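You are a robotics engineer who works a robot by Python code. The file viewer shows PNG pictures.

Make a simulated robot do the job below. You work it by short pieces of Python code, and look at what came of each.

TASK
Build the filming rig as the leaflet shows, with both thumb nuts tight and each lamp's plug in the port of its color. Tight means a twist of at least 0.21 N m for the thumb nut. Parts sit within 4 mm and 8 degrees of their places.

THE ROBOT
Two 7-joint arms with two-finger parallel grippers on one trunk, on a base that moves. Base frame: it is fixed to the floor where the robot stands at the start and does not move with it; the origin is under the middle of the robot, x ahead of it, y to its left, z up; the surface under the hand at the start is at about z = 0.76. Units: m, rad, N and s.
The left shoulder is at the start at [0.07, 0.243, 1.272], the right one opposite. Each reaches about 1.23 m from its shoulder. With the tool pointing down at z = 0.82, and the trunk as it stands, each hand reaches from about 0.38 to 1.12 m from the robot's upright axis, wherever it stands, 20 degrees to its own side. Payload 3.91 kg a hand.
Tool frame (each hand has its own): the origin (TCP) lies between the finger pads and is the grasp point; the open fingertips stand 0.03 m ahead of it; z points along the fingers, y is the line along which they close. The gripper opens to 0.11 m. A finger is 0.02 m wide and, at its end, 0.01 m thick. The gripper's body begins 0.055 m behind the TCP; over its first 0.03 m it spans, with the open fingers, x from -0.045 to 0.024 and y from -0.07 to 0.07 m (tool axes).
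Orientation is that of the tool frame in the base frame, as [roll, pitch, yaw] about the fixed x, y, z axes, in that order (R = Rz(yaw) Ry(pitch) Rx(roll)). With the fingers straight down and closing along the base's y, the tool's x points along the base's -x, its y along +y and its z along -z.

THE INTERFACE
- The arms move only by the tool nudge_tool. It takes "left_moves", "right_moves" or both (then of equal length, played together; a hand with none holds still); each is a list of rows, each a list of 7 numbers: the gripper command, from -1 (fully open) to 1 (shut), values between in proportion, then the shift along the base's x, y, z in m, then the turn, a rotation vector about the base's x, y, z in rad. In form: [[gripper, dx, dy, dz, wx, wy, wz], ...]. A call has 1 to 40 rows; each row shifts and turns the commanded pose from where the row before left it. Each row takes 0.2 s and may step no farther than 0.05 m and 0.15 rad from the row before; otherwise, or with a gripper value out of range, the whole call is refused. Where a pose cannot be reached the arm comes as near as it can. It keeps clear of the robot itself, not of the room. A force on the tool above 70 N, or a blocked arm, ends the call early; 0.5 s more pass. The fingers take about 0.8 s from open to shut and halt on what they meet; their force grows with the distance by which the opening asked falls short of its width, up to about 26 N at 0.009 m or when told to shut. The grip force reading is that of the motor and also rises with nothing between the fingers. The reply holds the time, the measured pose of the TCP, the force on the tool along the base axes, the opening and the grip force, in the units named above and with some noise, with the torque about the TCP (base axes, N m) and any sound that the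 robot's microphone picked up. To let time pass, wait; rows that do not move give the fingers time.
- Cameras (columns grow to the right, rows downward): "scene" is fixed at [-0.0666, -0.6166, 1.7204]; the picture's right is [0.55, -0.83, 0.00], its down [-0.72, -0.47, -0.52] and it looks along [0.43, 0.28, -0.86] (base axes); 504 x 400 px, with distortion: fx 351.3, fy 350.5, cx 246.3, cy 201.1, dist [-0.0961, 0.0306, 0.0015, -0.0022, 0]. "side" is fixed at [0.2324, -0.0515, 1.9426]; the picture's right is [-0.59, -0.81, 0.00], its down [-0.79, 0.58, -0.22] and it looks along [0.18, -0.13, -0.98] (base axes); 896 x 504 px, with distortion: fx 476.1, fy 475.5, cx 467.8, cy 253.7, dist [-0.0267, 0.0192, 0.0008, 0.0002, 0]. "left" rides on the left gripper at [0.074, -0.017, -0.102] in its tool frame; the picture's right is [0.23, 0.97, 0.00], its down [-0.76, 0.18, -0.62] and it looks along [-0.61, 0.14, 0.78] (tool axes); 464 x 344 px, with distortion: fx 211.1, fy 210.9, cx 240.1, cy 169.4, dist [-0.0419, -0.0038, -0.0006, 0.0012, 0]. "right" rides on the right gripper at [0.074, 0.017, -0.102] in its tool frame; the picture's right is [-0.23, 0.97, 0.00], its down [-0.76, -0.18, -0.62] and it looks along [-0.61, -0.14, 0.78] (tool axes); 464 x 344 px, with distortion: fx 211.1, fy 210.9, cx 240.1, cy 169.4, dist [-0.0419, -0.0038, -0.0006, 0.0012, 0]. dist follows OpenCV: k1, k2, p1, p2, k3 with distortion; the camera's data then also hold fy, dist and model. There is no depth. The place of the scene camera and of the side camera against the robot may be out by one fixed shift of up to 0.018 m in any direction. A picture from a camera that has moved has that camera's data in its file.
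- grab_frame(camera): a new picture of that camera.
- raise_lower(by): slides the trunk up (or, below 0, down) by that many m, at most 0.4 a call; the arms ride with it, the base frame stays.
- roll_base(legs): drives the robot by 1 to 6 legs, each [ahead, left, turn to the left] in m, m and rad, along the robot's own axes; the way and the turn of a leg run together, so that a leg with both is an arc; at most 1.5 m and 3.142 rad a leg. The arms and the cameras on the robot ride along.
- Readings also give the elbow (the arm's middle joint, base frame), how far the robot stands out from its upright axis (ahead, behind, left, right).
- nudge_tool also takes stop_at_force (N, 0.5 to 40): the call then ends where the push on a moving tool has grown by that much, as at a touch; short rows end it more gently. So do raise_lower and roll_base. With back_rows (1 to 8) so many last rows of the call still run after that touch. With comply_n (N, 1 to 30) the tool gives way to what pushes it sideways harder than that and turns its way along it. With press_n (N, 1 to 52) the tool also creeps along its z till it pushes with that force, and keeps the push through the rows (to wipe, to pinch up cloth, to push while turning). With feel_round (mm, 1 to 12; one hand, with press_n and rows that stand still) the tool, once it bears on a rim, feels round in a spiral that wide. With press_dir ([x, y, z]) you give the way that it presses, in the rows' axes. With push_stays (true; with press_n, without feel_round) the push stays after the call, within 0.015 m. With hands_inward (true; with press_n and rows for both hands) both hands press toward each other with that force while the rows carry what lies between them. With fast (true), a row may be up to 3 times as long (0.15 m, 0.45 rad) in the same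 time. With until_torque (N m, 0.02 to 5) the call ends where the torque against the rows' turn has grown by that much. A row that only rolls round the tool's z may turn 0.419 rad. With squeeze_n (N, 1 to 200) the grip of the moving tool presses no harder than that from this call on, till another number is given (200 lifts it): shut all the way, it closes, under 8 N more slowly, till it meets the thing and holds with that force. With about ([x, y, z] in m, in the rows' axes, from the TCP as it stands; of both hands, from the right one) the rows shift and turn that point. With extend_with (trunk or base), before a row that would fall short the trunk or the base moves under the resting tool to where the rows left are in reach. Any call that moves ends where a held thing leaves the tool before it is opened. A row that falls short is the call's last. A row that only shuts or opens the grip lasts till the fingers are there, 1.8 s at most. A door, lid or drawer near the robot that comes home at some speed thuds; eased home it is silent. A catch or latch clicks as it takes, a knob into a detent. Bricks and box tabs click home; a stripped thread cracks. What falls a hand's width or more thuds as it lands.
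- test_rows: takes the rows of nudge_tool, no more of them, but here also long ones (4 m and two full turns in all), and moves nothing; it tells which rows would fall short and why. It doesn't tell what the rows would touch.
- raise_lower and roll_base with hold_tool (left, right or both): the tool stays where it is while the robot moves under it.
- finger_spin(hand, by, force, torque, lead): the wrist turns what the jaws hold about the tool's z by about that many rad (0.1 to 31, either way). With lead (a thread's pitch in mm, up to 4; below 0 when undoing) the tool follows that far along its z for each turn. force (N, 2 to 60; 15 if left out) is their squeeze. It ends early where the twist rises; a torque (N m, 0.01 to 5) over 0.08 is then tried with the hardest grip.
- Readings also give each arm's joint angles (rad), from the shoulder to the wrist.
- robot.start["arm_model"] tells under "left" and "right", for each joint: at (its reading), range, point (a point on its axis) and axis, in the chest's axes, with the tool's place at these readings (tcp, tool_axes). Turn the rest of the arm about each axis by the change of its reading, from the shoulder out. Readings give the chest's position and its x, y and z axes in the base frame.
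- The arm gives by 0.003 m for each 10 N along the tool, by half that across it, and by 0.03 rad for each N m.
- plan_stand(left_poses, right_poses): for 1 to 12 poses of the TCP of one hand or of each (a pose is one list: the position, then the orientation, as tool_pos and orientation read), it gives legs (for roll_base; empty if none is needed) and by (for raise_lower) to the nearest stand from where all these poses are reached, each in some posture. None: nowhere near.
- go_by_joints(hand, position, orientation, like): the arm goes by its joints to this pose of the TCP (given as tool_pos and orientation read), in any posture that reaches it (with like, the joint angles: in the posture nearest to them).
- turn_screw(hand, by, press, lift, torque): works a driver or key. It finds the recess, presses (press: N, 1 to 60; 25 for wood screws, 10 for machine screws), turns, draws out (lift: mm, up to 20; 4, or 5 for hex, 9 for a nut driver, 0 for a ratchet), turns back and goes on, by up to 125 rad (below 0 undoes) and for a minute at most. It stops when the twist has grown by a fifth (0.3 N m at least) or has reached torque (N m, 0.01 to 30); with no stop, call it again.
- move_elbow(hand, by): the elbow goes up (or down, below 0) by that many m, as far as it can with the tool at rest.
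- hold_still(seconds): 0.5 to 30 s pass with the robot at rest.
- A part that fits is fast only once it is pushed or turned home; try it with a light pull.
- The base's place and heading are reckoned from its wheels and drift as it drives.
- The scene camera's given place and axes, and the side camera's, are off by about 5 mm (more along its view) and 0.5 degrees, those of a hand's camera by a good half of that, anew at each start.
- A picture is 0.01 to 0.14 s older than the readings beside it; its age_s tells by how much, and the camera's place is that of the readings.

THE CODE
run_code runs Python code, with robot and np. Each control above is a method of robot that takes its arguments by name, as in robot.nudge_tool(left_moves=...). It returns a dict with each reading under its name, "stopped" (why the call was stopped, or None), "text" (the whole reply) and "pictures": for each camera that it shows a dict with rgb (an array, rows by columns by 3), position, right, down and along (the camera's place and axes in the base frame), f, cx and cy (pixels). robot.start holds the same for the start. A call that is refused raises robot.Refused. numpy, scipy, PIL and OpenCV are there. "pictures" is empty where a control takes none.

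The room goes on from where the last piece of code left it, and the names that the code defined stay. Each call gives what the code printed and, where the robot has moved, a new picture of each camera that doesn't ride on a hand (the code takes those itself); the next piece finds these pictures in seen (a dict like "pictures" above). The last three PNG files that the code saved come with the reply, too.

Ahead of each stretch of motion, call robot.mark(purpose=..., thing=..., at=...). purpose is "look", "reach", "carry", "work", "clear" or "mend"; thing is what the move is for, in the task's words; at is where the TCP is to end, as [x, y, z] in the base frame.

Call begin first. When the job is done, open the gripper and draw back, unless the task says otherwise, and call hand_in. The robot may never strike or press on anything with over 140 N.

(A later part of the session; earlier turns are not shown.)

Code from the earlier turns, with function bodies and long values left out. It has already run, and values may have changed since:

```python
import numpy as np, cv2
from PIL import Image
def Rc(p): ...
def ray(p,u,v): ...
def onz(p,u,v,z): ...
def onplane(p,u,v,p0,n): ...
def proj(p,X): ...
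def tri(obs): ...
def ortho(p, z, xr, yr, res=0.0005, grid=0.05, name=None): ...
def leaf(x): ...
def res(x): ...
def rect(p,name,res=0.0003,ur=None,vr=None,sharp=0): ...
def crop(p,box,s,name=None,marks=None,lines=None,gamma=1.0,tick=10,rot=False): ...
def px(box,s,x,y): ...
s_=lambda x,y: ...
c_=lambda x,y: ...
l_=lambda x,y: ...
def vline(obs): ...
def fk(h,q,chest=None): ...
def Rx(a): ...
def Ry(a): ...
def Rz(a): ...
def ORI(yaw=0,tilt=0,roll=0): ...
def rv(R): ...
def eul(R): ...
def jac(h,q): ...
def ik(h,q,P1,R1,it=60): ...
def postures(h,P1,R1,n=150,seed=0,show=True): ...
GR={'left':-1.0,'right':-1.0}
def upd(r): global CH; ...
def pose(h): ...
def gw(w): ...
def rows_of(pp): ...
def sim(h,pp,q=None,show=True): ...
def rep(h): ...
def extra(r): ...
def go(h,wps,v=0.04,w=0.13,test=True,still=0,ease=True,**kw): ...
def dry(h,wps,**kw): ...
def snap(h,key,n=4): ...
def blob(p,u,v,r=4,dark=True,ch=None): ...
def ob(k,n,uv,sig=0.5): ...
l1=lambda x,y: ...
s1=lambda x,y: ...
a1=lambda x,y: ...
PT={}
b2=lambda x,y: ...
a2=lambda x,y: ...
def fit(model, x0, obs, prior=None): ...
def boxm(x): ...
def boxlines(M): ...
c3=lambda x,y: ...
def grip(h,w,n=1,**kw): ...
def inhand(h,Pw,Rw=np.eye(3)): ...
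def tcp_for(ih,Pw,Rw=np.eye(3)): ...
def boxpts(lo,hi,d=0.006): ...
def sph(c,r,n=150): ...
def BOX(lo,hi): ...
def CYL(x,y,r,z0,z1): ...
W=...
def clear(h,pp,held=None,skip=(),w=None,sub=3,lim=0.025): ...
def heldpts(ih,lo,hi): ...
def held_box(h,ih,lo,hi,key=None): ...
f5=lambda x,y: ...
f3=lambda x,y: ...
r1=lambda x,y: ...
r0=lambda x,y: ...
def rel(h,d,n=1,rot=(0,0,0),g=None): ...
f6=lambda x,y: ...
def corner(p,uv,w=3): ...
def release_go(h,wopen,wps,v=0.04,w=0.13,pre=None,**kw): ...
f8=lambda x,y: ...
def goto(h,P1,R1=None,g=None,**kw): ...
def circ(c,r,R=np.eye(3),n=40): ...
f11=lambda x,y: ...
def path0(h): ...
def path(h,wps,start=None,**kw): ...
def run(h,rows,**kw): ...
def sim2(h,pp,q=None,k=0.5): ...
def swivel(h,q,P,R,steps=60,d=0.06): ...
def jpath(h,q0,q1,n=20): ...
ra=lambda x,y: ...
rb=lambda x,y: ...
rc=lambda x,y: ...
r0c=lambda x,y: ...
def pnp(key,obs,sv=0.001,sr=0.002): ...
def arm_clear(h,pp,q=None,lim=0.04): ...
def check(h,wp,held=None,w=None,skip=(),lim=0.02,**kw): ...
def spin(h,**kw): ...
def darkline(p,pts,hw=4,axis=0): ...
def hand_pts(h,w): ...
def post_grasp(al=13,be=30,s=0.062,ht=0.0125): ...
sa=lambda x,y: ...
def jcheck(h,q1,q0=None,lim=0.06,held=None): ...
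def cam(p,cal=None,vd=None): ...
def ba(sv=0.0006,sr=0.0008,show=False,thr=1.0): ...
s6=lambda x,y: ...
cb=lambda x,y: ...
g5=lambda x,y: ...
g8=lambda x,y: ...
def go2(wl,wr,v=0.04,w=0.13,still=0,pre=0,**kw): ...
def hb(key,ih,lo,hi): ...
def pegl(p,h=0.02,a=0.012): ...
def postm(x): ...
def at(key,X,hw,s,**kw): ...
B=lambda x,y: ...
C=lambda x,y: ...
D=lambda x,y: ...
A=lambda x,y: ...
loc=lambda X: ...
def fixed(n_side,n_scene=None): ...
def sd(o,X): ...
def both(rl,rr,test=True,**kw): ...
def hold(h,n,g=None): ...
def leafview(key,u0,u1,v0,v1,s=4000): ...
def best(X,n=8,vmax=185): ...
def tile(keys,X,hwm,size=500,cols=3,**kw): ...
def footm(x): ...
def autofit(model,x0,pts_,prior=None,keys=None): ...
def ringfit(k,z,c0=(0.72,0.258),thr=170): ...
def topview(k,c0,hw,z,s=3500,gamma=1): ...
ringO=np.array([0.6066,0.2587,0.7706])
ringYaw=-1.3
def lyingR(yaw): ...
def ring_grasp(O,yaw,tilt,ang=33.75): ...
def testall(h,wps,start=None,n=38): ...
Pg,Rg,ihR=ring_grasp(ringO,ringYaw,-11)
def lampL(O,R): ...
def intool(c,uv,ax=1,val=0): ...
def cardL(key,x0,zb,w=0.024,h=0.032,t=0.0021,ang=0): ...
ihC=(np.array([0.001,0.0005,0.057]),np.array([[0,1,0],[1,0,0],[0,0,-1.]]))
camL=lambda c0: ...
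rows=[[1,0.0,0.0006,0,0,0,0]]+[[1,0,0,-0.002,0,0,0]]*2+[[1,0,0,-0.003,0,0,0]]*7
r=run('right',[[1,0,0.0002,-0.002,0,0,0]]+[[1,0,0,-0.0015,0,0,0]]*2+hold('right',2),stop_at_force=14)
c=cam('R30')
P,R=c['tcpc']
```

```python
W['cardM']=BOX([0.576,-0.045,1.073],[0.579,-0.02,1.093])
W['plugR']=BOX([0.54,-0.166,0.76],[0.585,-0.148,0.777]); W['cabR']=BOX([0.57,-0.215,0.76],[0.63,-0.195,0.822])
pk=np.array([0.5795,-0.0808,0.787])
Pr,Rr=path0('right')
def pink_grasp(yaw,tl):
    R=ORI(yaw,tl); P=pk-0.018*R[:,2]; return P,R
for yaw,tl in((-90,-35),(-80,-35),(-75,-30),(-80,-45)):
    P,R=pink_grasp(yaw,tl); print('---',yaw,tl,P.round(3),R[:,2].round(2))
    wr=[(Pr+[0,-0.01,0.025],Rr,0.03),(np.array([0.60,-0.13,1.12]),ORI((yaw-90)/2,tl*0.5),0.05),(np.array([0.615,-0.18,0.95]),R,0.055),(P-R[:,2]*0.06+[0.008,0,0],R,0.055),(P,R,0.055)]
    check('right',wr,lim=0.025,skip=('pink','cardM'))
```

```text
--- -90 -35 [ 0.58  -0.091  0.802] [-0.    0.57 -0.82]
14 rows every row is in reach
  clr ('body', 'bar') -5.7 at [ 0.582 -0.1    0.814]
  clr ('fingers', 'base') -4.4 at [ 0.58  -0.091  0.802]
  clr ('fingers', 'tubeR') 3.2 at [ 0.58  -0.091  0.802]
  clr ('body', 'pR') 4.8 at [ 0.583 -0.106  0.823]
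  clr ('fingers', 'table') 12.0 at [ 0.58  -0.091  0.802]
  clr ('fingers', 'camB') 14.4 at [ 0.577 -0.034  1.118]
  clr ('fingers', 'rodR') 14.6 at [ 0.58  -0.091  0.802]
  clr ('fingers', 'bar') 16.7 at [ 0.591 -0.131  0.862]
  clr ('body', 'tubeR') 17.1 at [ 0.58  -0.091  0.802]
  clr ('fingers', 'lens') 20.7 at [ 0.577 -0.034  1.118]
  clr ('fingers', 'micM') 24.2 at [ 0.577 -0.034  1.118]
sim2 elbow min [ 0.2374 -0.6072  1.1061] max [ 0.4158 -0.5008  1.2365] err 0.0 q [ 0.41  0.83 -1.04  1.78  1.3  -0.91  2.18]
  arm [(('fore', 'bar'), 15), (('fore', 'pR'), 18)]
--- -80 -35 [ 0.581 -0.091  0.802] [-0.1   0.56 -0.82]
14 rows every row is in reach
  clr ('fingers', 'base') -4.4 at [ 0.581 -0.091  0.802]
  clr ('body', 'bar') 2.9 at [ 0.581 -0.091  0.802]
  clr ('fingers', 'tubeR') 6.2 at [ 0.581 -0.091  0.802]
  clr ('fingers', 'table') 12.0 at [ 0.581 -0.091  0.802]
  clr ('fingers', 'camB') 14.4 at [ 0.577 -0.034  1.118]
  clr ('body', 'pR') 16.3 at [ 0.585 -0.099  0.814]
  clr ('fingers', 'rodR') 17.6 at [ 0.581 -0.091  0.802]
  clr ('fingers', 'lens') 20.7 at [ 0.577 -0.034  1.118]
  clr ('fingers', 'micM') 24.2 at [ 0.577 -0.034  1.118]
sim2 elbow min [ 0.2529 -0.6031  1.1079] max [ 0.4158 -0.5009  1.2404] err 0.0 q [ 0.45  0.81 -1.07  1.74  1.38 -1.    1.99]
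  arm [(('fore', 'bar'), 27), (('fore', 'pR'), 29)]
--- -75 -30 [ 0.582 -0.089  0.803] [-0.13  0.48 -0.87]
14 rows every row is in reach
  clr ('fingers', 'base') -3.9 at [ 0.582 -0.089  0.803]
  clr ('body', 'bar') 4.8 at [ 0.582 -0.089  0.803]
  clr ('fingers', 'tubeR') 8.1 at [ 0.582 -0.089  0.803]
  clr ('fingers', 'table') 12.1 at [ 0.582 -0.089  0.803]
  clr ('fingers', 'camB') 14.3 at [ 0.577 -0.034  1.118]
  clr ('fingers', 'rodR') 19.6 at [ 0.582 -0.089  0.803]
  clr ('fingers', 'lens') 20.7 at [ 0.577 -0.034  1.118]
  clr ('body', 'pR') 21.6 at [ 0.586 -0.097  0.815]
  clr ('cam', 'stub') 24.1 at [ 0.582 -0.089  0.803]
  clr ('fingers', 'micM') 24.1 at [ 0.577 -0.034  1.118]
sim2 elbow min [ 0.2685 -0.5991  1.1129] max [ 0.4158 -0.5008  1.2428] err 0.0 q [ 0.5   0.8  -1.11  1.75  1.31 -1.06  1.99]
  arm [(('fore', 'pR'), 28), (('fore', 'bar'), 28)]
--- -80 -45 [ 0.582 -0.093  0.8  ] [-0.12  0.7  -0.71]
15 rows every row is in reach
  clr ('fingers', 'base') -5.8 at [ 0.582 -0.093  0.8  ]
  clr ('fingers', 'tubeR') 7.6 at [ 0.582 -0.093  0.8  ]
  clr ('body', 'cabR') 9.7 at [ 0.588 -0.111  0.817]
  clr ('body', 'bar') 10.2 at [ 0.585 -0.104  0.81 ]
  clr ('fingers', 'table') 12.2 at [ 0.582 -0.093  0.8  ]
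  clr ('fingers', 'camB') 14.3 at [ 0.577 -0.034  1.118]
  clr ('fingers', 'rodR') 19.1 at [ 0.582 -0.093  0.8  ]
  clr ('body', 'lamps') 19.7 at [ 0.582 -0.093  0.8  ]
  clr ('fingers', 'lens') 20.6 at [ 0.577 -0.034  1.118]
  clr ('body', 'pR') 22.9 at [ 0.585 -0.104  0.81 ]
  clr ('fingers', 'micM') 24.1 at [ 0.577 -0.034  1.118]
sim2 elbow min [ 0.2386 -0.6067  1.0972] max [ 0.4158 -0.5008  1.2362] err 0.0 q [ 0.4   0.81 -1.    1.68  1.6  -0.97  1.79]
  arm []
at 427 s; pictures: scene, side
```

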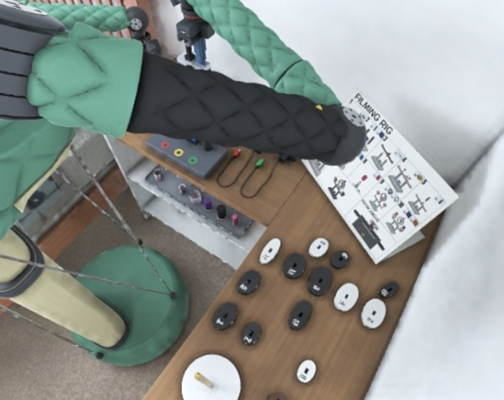

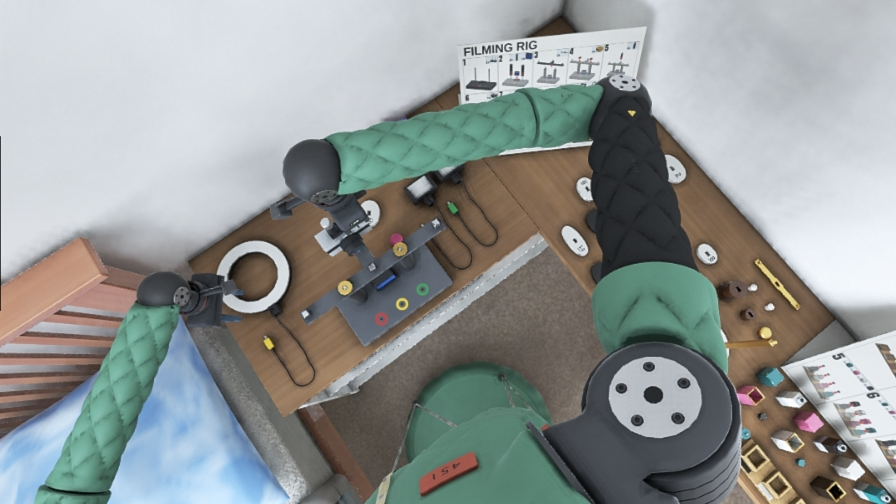

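```python
for yaw,tl in((-62,-35),(-50,-35),(-35,-35),(-20,-35)):
    P,R=pink_grasp(yaw,tl); print('---',yaw,tl,P.round(3),R[:,2].round(2))
    wr=[(Pr+[0,-0.01,0.025],Rr,0.03),(np.array([0.615,-0.12,1.12]),ORI((yaw-90)/2,tl*0.5),0.046),(np.array([0.645,-0.16,0.95]),R,0.046),(P-R[:,2]*0.06,R,0.046),(P,R,0.046)]
    check('right',wr,lim=0.025,skip=('pink','cardM','camB','lens','micM'))
    check('right',wr,lim=0.014,skip=[k for k in W if k not in('cardM','camB','lens','micM')])
```

```text
--- -62 -35 [ 0.584 -0.09   0.802] [-0.27  0.51 -0.82]
14 rows every row is in reach
  clr ('fingers', 'base') 0.2 at [ 0.584 -0.09   0.802]
  clr ('fingers', 'table') 12.0 at [ 0.584 -0.09   0.802]
  clr ('fingers', 'tubeR') 16.4 at [ 0.584 -0.09   0.802]
  clr ('body', 'bar') 23.1 at [ 0.589 -0.098  0.815]
sim2 elbow min [ 0.2898 -0.5801  1.1091] max [ 0.4159 -0.5011  1.2374] err 0.0 q [ 0.53  0.77 -1.11  1.67  1.47 -1.17  1.69]
  arm []
14 rows every row is in reach
  clr ('fingers', 'cardM') 13.4 at [ 0.577 -0.034  1.118]
sim2 elbow min [ 0.2898 -0.5801  1.1091] max [ 0.4159 -0.5011  1.2374] err 0.0 q [ 0.53  0.77 -1.11  1.67  1.47 -1.17  1.69]
  arm []
--- -50 -35 [ 0.586 -0.089  0.802] [-0.37  0.44 -0.82]
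15 rows every row is in reach
  clr ('fingers', 'base') 1.7 at [ 0.586 -0.089  0.802]
  clr ('fingers', 'table') 12.0 at [ 0.586 -0.089  0.802]
  clr ('fingers', 'tubeR') 21.1 at [ 0.586 -0.089  0.802]
  clr ('cam', 'stub') 22.6 at [ 0.586 -0.089  0.802]
sim2 elbow min [ 0.3124 -0.5771  1.1111] max [ 0.4158 -0.5009  1.2425] err 0.0 q [ 0.58  0.74 -1.15  1.63  1.5  -1.28  1.52]
  arm []
15 rows every row is in reach
  clr ('fingers', 'cardM') 13.4 at [ 0.577 -0.034  1.118]
sim2 elbow min [ 0.3124 -0.5771  1.1111] max [ 0.4158 -0.5009  1.2425] err 0.0 q [ 0.58  0.74 -1.15  1.63  1.5  -1.28  1.52]
  arm []
--- -35 -35 [ 0.588 -0.087  0.802] [-0.47  0.33 -0.82]
16 rows every row is in reach
  clr ('fingers', 'base') 5.7 at [ 0.588 -0.087  0.802]
  clr ('fingers', 'table') 12.0 at [ 0.588 -0.087  0.802]
  clr ('cam', 'stub') 20.1 at [ 0.588 -0.087  0.802]
  clr ('cam', 'post') 22.5 at [ 0.588 -0.087  0.802]
sim2 elbow min [ 0.3397 -0.5741  1.1141] max [ 0.4158 -0.4842  1.2462] err 0.0 q [ 0.64  0.7  -1.21  1.58  1.5  -1.42  1.32]
  arm []
16 rows every row is in reach
  clr ('fingers', 'cardM') 13.4 at [ 0.577 -0.034  1.118]
sim2 elbow min [ 0.3397 -0.5741  1.1141] max [ 0.4158 -0.4842  1.2462] err 0.0 q [ 0.64  0.7  -1.21  1.58  1.5  -1.42  1.32]
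  arm []
--- -20 -35 [ 0.589 -0.084  0.802] [-0.54  0.2  -0.82]
18 rows every row is in reach
  clr ('fingers', 'base') 11.9 at [ 0.589 -0.084  0.802]
  clr ('fingers', 'table') 12.0 at [ 0.589 -0.084  0.802]
  clr ('cam', 'stub') 20.8 at [ 0.589 -0.084  0.802]
  clr ('cam', 'post') 23.2 at [ 0.589 -0.084  0.802]
sim2 elbow min [ 0.3552 -0.5708  1.1179] max [ 0.4158 -0.4656  1.2489] err 0.0 q [ 0.7   0.66 -1.27  1.55  1.47 -1.53  1.13]
  arm []
18 rows every row is in reach
  clr ('fingers', 'cardM') 13.4 at [ 0.577 -0.034  1.118]
sim2 elbow min [ 0.3552 -0.5708  1.1179] max [ 0.4158 -0.4656  1.2489] err 0.0 q [ 0.7   0.66 -1.27  1.55  1.47 -1.53  1.13]
  arm []
at 427 s; pictures: scene, side
```

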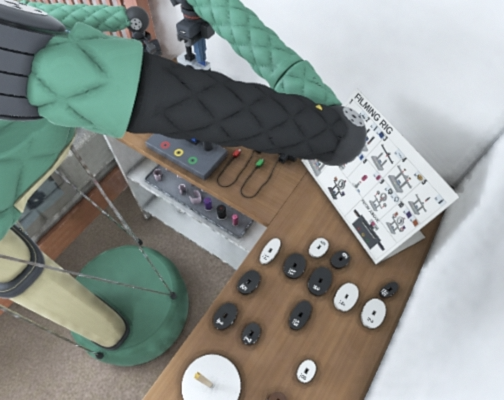

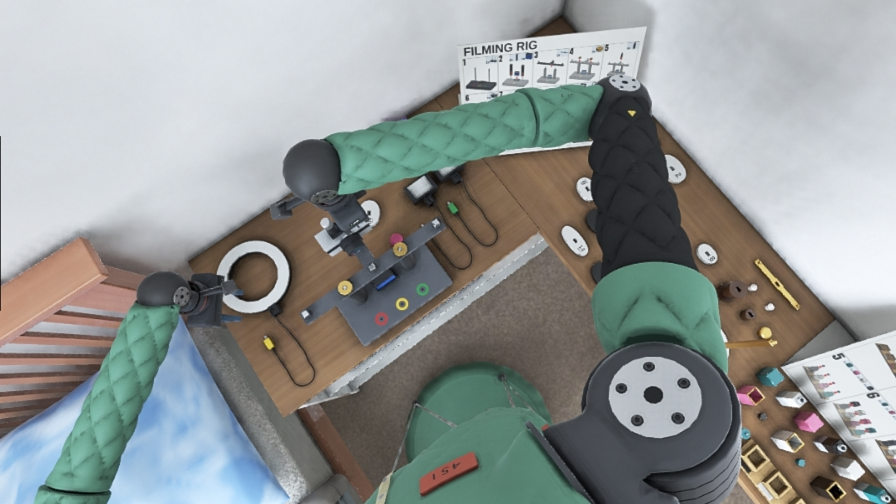

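```python
Pw,Rw=pink_grasp(-28,-35)
robot.mark(purpose='reach',thing='windscreen (right hand), ring light (left hand)',at=[float(v) for v in Pw])
Pr,Rr=path0('right')
st=(Pr+[0,0,0.004],Rr)
GR['right']=gw(0.025)
wr=[(st[0]+[0,-0.01,0.025],Rr,0.03),(np.array([0.62,-0.11,1.12]),ORI(-62,-17),0.046),(np.array([0.66,-0.135,0.95]),Rw,0.046),(Pw-Rw[:,2]*0.05,Rw,0.046)]
rr=[[1,0,0,0.004,0,0,0],[gw(0.025),0,0,0,0,0,0]]+rows_of(path('right',wr,start=st)); GR['right']=1
Pl,Rl=path0('left'); d=Pg-cam('L48')['tcpc'][0]; print(d,Pg-Pl)
rl=rows_of(path('left',[(Pl+0.5*(d+Pg-Pl),Rl,0.046)],v=0.012))
r=both(hold('left',len(rr)-len(rl))+rl,rr+hold('right',1,rr[-1][0]))
snap('right','R31'); snap('left','L49')
crop(cam('R31'),(100,0,400,220),5,'a.png',tick=20,lines=[circ([0.5795,-0.0808,z],r_) for z,r_ in((0.76,0.016),(0.796,0.016),(0.80,0.011))])
crop(cam('L49'),(60,0,380,220),4.5,'b.png',lines=lampL(ringO,lyingR(ringYaw)),tick=20,gamma=0.7)
print(cam('L49')['tcpc'][0]-Pg)
```

```text
[-0.0069 -0.0105 -0.054 ] [-0.006  -0.0086 -0.054 ]
left t 432.2 P [0.6593 0.3022 0.7963] z [-0.106 -0.156 -0.982] y [-0.82   0.572 -0.003] F [0.6, -0.5, -0.4] T [0.03, 0.02, 0.01] w 0.046 gf 0.0
   q [0.597, 0.749, -1.114, 1.656, 1.061, -1.323, 1.738] el [0.3198, 0.6656, 1.1163] chest [0.0126, 0.0808, 1.4504]
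   err [0.5 0.6 1.4]
right t 432.2 P [ 0.614  -0.0984  0.8392] z [-0.503  0.269 -0.821] y [ 0.472  0.882 -0.   ] F [0.5, -0.2, 0.0] T [0.02, -0.05, 0.02] w 0.046 gf 0.2
   q [0.684, 0.705, -1.176, 1.609, 1.496, -1.541, 1.253] el [0.3537, -0.4876, 1.1269] chest [0.0126, 0.0808, 1.4504]
   err [ 0.1  0.7 -3.5]
[ 0.0006 -0.0013  0.0017]
at 432 s; pictures: scene, side, a.png, b.png
```

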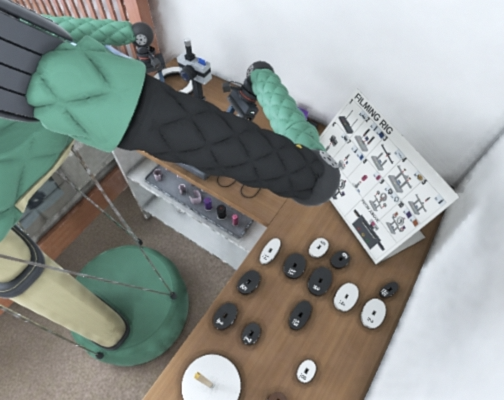

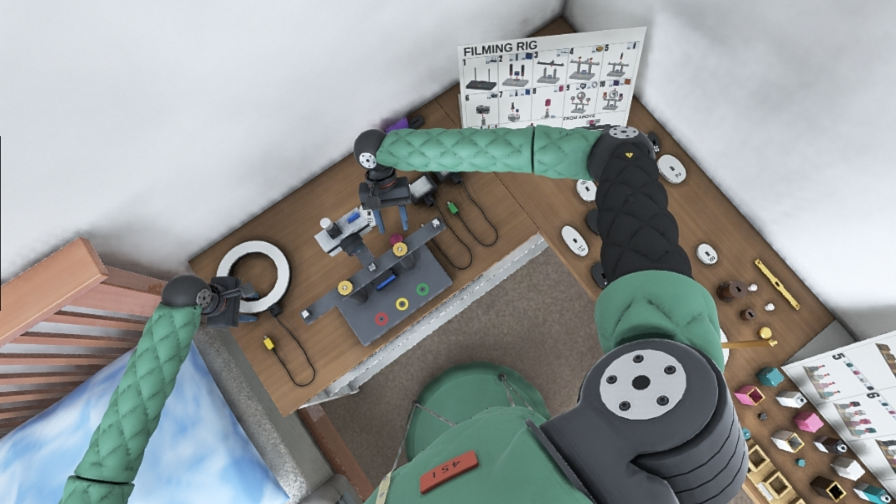

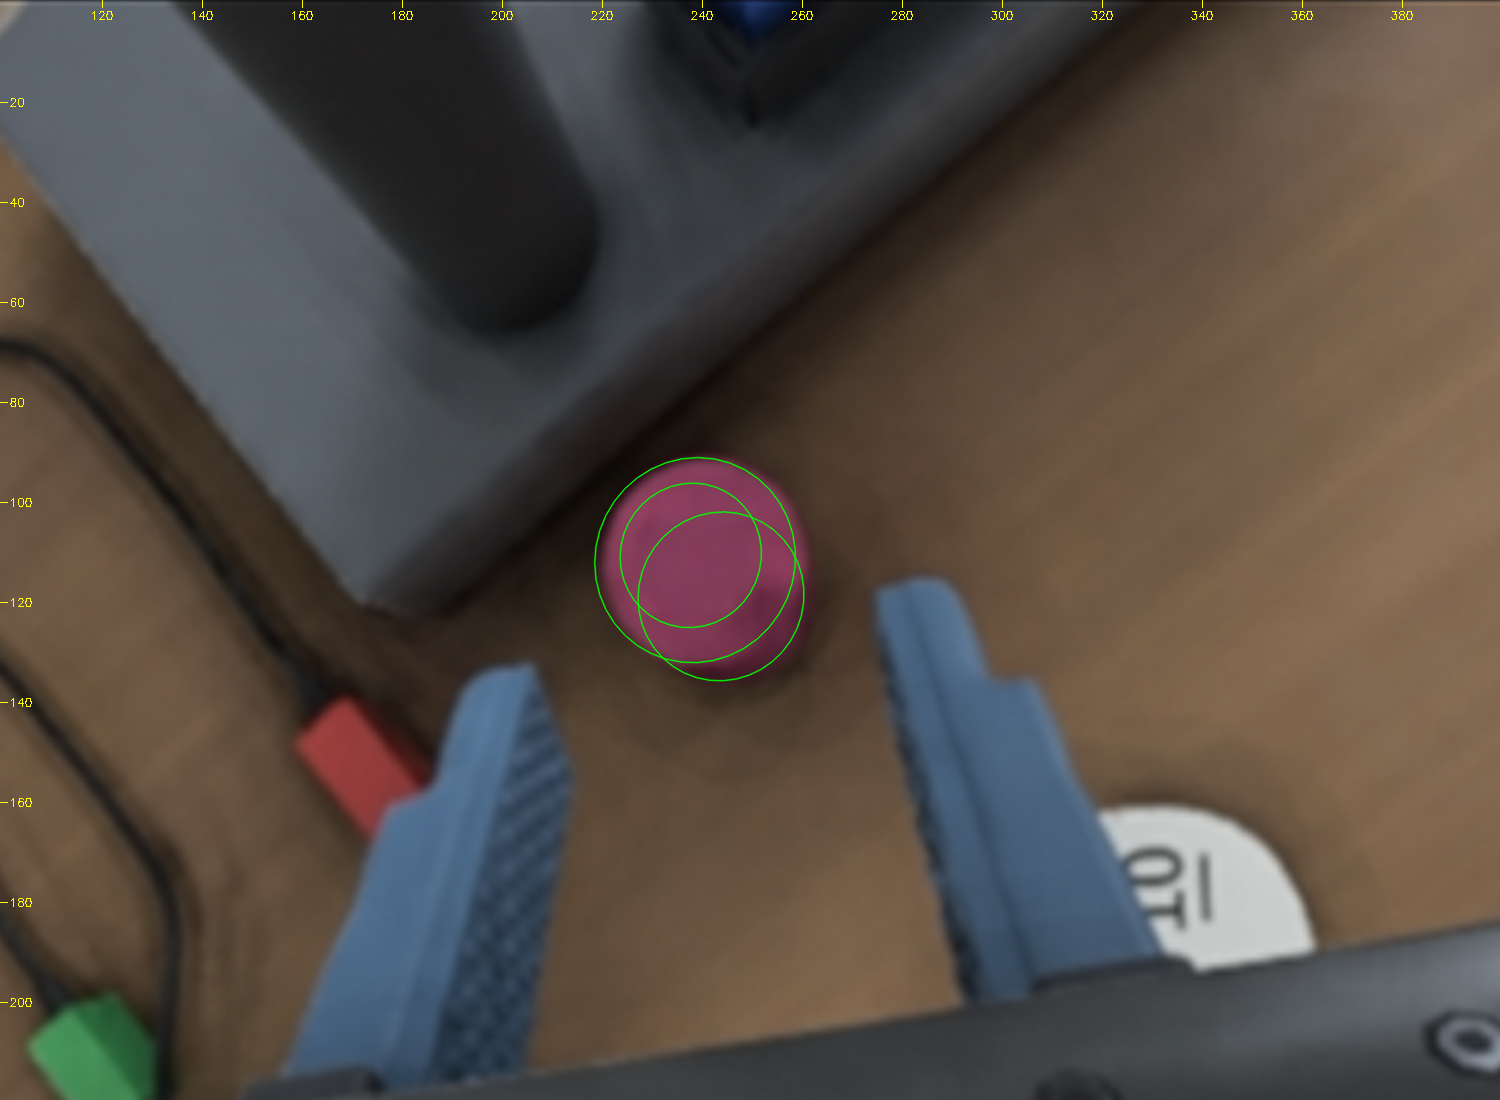

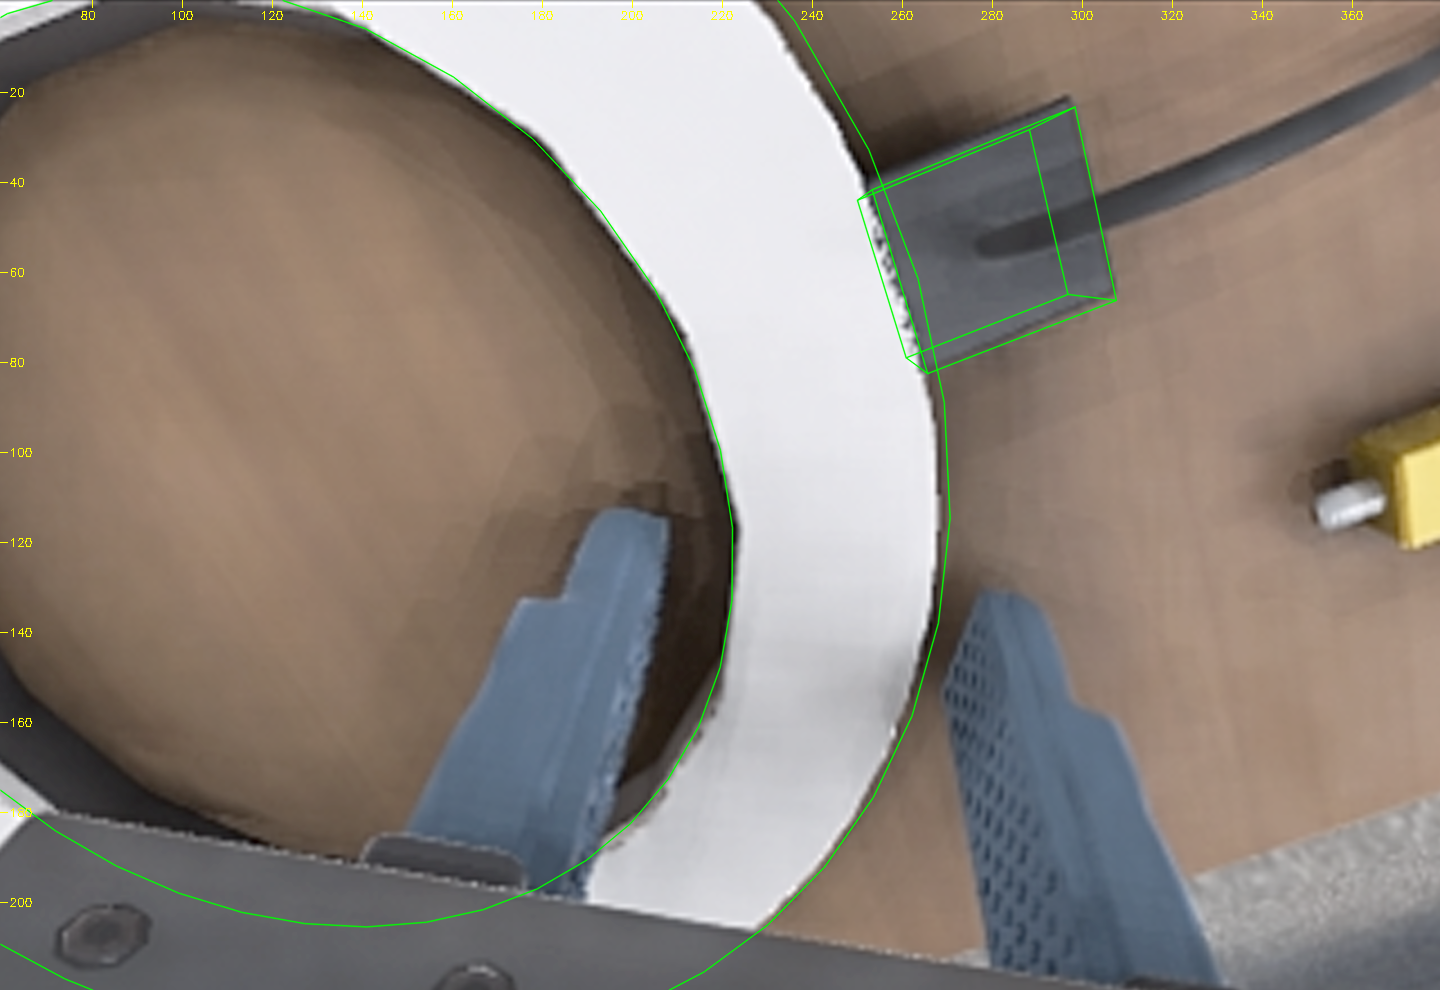

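```python
c=cam('L49'); P,R=c['tcpc']
for uv in[(223.7,117),(221.5,150),(219,158),(267.8,117),(263,148),(259,160)]: print((R.T@(onz(c,*uv,0.782)-P)).round(4))
c=cam('R31'); pw=onz(c,240.5,111.5,0.796); print(pw, c['tcpc'][0])
d=np.array([pw[0],pw[1],0.787])-0.018*Rw[:,2]-c['tcpc'][0]; print(d)
Pr,Rr=path0('right')
rr=rows_of(path('right',[(Pr+d*[1,1,1]+[0,0,-0.001],Rr,0.046)],v=0.014))
rl=[[gw(0.046),0,0.0003,-0.0012,0,0,0]]+hold('left',len(rr),1)
r=both(rl,rr)
snap('right','R32'); snap('left','L50')
print(cam('R32')['tcpc'][0]+0.018*Rw[:,2])
crop(cam('R32'),(140,40,340,220),5,'a.png',tick=20,lines=[circ([pw[0],pw[1],z],r_) for z,r_ in((0.76,0.016),(0.796,0.016),(0.80,0.011))])
crop(cam('L50'),(60,0,380,220),4.5,'b.png',lines=lampL(ringO,lyingR(ringYaw)),tick=20,gamma=0.7)
```

```text
[ 0.0164 -0.0137  0.018 ]
[-0.0041 -0.011   0.014 ]
[-0.0099 -0.0115  0.0129]
[0.022  0.0118 0.0191]
[0.0027 0.0144 0.0153]
[-0.0059  0.0142  0.0137]
[ 0.5806 -0.0794  0.796 ] [ 0.6146 -0.0984  0.8392]
[-0.0249  0.0141 -0.0375]
left t 433.7 P [0.6595 0.3018 0.7938] z [-0.109 -0.155 -0.982] y [-0.819  0.573  0.   ] F [-0.4, 0.6, 0.6] T [0.0, -0.03, -0.02] w 0.0278 gf 25.7
   q [0.597, 0.747, -1.114, 1.653, 1.063, -1.323, 1.735] el [0.3198, 0.6656, 1.1163] chest [0.0126, 0.081, 1.4504]
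   err [ 0.7 -0.1  0.1]
right t 433.7 P [ 0.5877 -0.0865  0.8017] z [-0.503  0.269 -0.821] y [ 0.472  0.882 -0.   ] F [-1.1, 0.6, -0.3] T [0.03, 0.0, -0.02] w 0.046 gf 0.0
   q [0.637, 0.689, -1.194, 1.599, 1.454, -1.494, 1.25] el [0.3407, -0.4837, 1.1056] chest [0.0126, 0.081, 1.4504]
   err [-1.3 -1.5 -2.5]
[ 0.5794 -0.0823  0.7865]
at 434 s; pictures: scene, side, a.png, b.png
```

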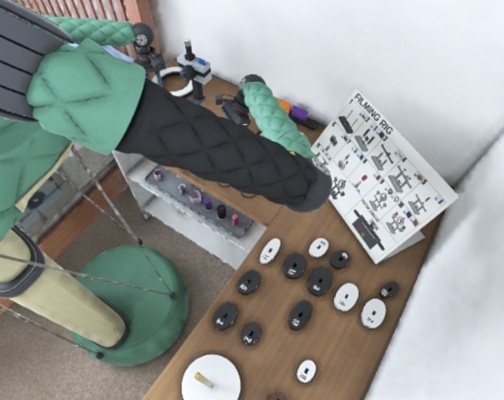

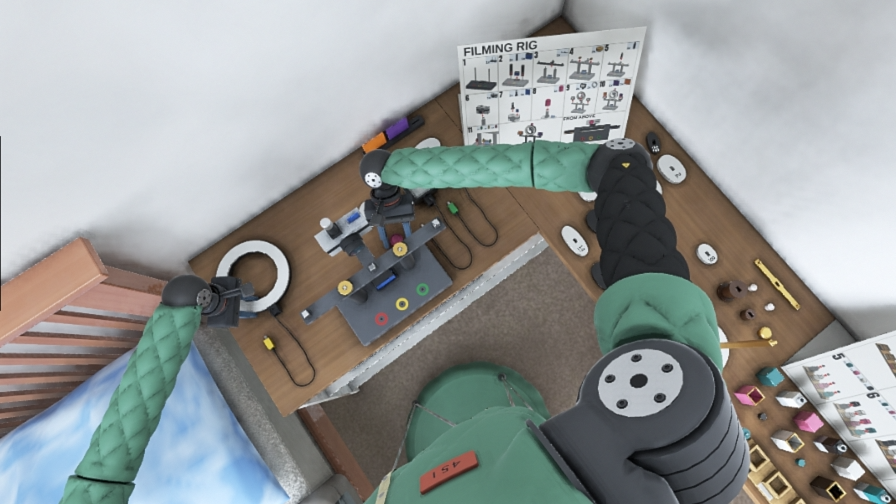

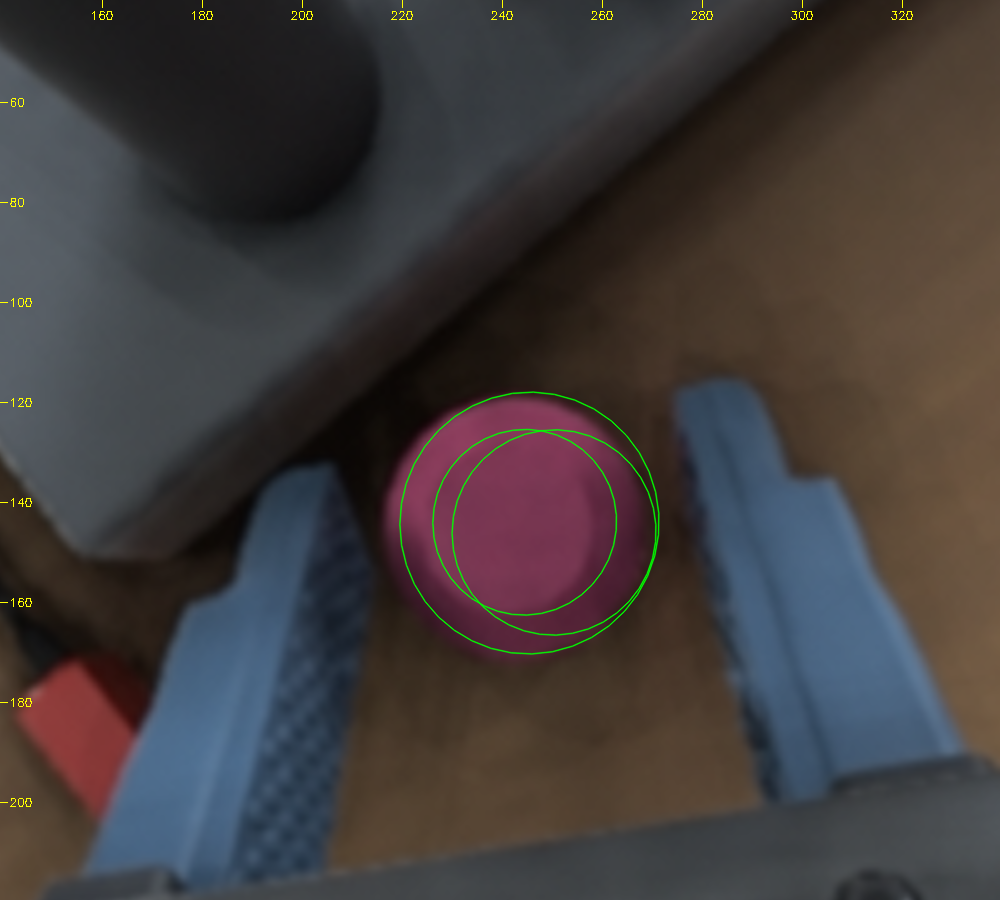

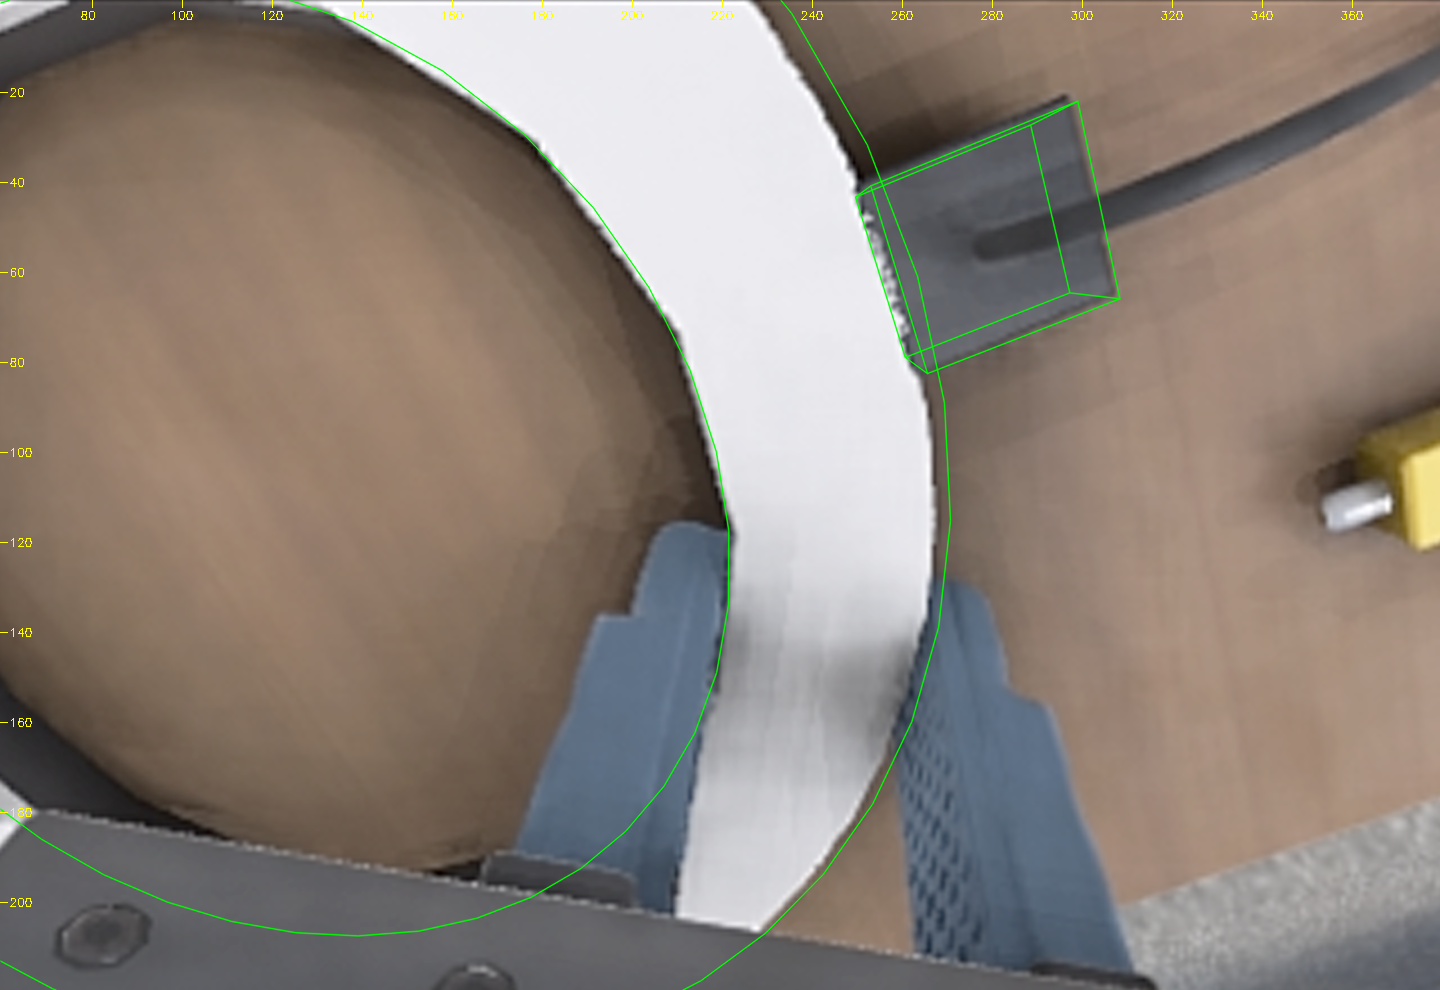

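```python
r=run('right',[[gw(0.046),0.0005,0.0009,0,0,0,0],[1,0,0,0,0,0,0]])
snap('right','R33'); c=cam('R33'); P,R=c['tcpc']
im=crop(c,(200,105,290,185),10,'a.png',tick=5,gamma=0.7)
print(P)
```

```text
right t 434.8 P [ 0.588  -0.0862  0.802 ] z [-0.508  0.27  -0.818] y [ 0.472  0.882 -0.002] F [0.9, -0.2, -0.1] T [0.01, 0.02, 0.01] w 0.031 gf 26.1
   q [0.637, 0.688, -1.194, 1.597, 1.456, -1.496, 1.25] el [0.3409, -0.4792, 1.1052] chest [0.0126, 0.081, 1.4504]
   err mm [-1.5 -2.1 -2.2] mrad [-0.9  2.9 -2.4]
[ 0.589  -0.0864  0.8018]
at 435 s; pictures: scene, side, a.png
```

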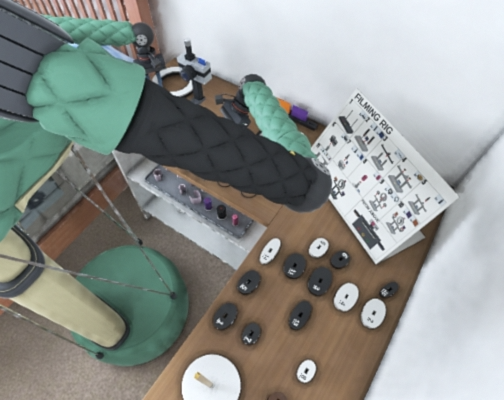

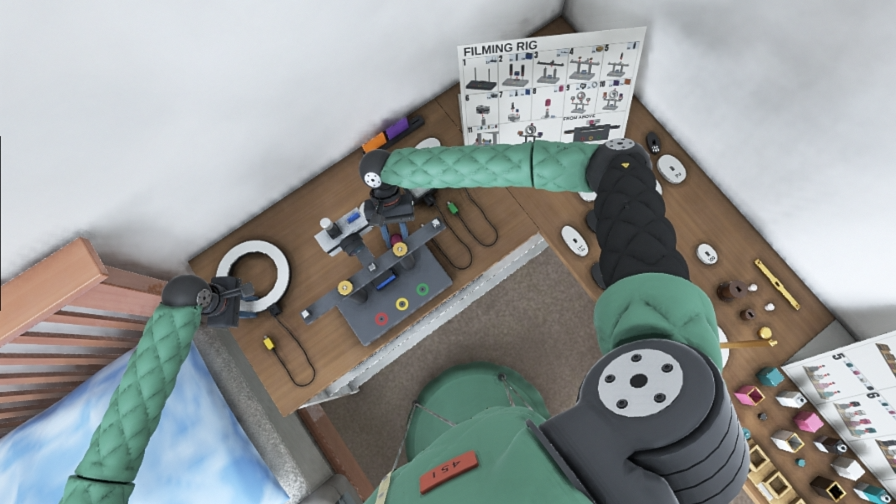

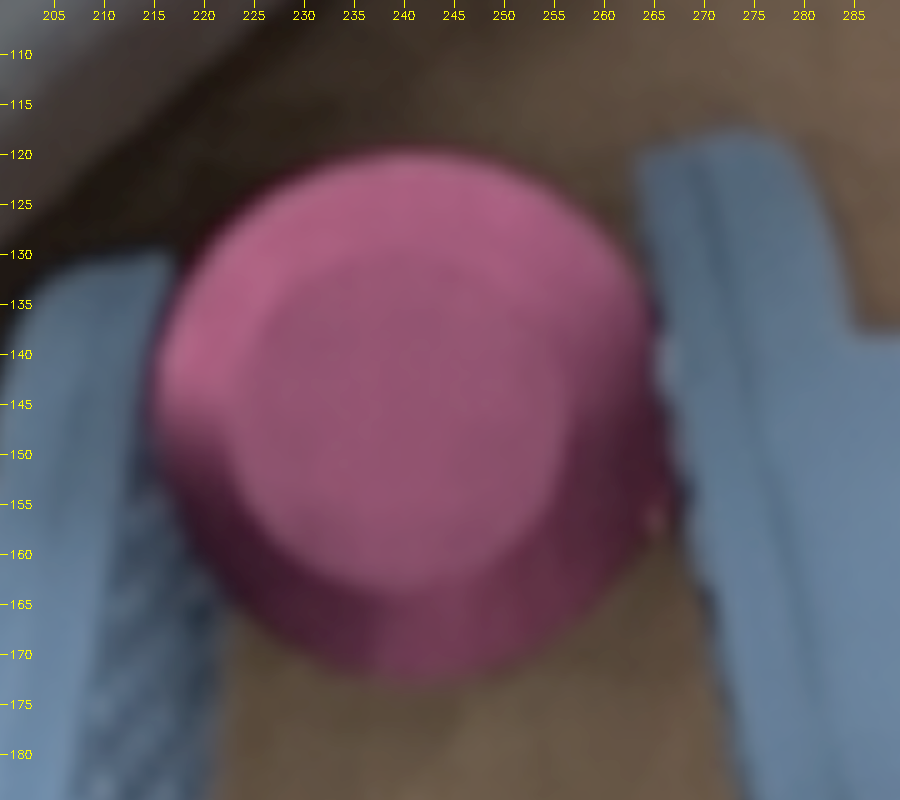

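```python
c=cam('R33'); P,R=c['tcpc']; pw=onz(c,239.5,146.7,0.80); print(pw,onz(c,240.5,145.8,0.794))
ihW=(R.T@(np.array([pw[0],pw[1],0.76])-P),R.T@np.eye(3)); print(ihW[0])
a=np.linspace(0,2*np.pi,16); wpts=np.vstack([np.c_[0.016*np.cos(a),0.016*np.sin(a),0*a+z] for z in(0,0.02,0.04)])
micT=np.array([0.5775,0.0098,1.1337])
Pr,Rr=path0('right')
for dy in(-30,-50):
    Pt,Rt=tcp_for(ihW,micT+[0,0,0.012],Rz(dy)); Pf,_=tcp_for(ihW,micT-[0,0,0.036],Rz(dy))
    wr=[(Pr+[0.012,-0.01,0.03],Rr,0),(np.array([0.64,-0.125,0.93]),Rr,0),(np.array([0.635,-0.11,1.12]),Rz(dy*0.6)@Rr,0),(Pt+[0.015,-0.03,0.012],Rt,0),(Pt,Rt,0)]
    print(dy,Pt); check('right',wr+[(Pf,Rt,0)],held=wpts@ihW[1].T+ihW[0],w=0.031,lim=0.022,skip=('pink','table'))
```

```text
[ 0.5804 -0.0818  0.8   ] [ 0.5797 -0.0815  0.794 ]
[-0.0161  0.0001  0.0398]
-30 [0.5827 0.0015 1.1875]
15 rows every row is in reach
  clr ('held', 'micM') 2.3 at [0.583 0.001 1.177]
  clr ('fingers', 'micM') 2.8 at [0.583 0.002 1.155]
  clr ('held', 'camP') 13.6 at [0.583 0.002 1.14 ]
  clr ('fingers', 'base') 14.7 at [ 0.591 -0.086  0.809]
  clr ('held', 'cardM') 15.0 at [0.583 0.002 1.14 ]
  clr ('cam', 'camB') 18.2 at [ 0.621 -0.11   0.884]
  clr ('cam', 'stub') 21.1 at [ 0.591 -0.086  0.809]
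sim2 elbow min [ 0.3488 -0.5471  1.1125] max [ 0.4037 -0.4777  1.222 ] err 0.0 q [ 0.84  0.77 -1.    2.08  1.64 -1.48  2.16]
  arm []
-50 [0.5795 0.0003 1.1875]
15 rows every row is in reach
  clr ('held', 'micM') 2.3 at [ 0.58  -0.001  1.177]
  clr ('fingers', 'micM') 2.9 at [0.58 0.   1.14]
  clr ('held', 'camP') 13.7 at [0.58 0.   1.14]
  clr ('fingers', 'base') 14.7 at [ 0.591 -0.086  0.809]
  clr ('held', 'cardM') 14.7 at [0.58 0.   1.14]
  clr ('cam', 'camB') 18.2 at [ 0.621 -0.11   0.884]
  clr ('cam', 'stub') 21.1 at [ 0.591 -0.086  0.809]
sim2 elbow min [ 0.3484 -0.5603  1.1125] max [ 0.3778 -0.4777  1.2222] err 0.0 q [ 0.79  0.82 -0.98  2.16  1.5  -1.32  2.49]
  arm []
at 435 s; pictures: scene, side
```

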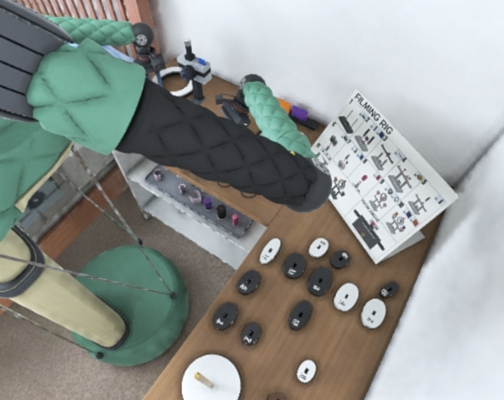

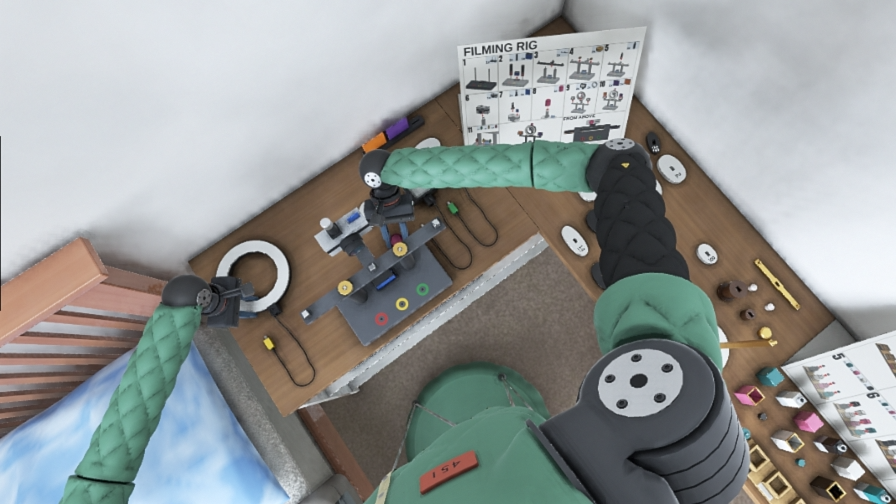

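```python
dy=-25
Pt,Rt=tcp_for(ihW,micT+[0,0,0.012],Rz(dy))
wr=[(Pr+[0.016,-0.012,0.03],Rr,0),(np.array([0.645,-0.13,0.93]),Rr,0),(np.array([0.635,-0.11,1.12]),Rz(dy*0.6)@Rr,0),(Pt+[0.015,-0.03,0.012],Rt,0),(Pt,Rt,0)]
robot.mark(purpose='carry',thing='windscreen onto the microphone',at=[float(v) for v in Pt])
r=go('right',wr,still=1)
snap('right','R34'); c=cam('R34'); P,R=c['tcpc']; O=P+R@ihW[0]; print('wind bottom',O, (R@ihW[1])[:,2])
L=camL([0.5771,-0.0016])+boxlines(boxm([0.5771,0.0104,0,0.0212,0.0212,1.0732,1.087]))+[circ(O+(R@ihW[1])@[0,0,0.04],0.0098,R@ihW[1])]+pegl(PT['pC'])
a=crop(c,(150,40,330,220),4.4,tick=10,gamma=0.8); b=crop(c,(150,40,330,220),4.4,tick=10,gamma=0.8,lines=L)
Image.fromarray(np.hstack([a,b])).save('a.png')
```

```text
right t 438.0 P [ 0.5846 -0.0004  1.1833] z [-0.349  0.452 -0.821] y [ 0.8   0.6  -0.01] F [0.0, -0.6, 0.7] T [-0.02, 0.0, 0.01] w 0.031 gf 25.5
   q [0.897, 0.749, -0.981, 2.098, 1.712, -1.559, 2.15] el [0.4101, -0.5098, 1.2101] chest [0.0126, 0.0811, 1.4524]
   err mm [ 1.2 -2.4 -4.2] mrad [-8.3  3.7 -1. ]
wind bottom [0.5786 0.0065 1.1416] [0.0023 0.0069 1.    ]
at 438 s; pictures: scene, side, a.png
```

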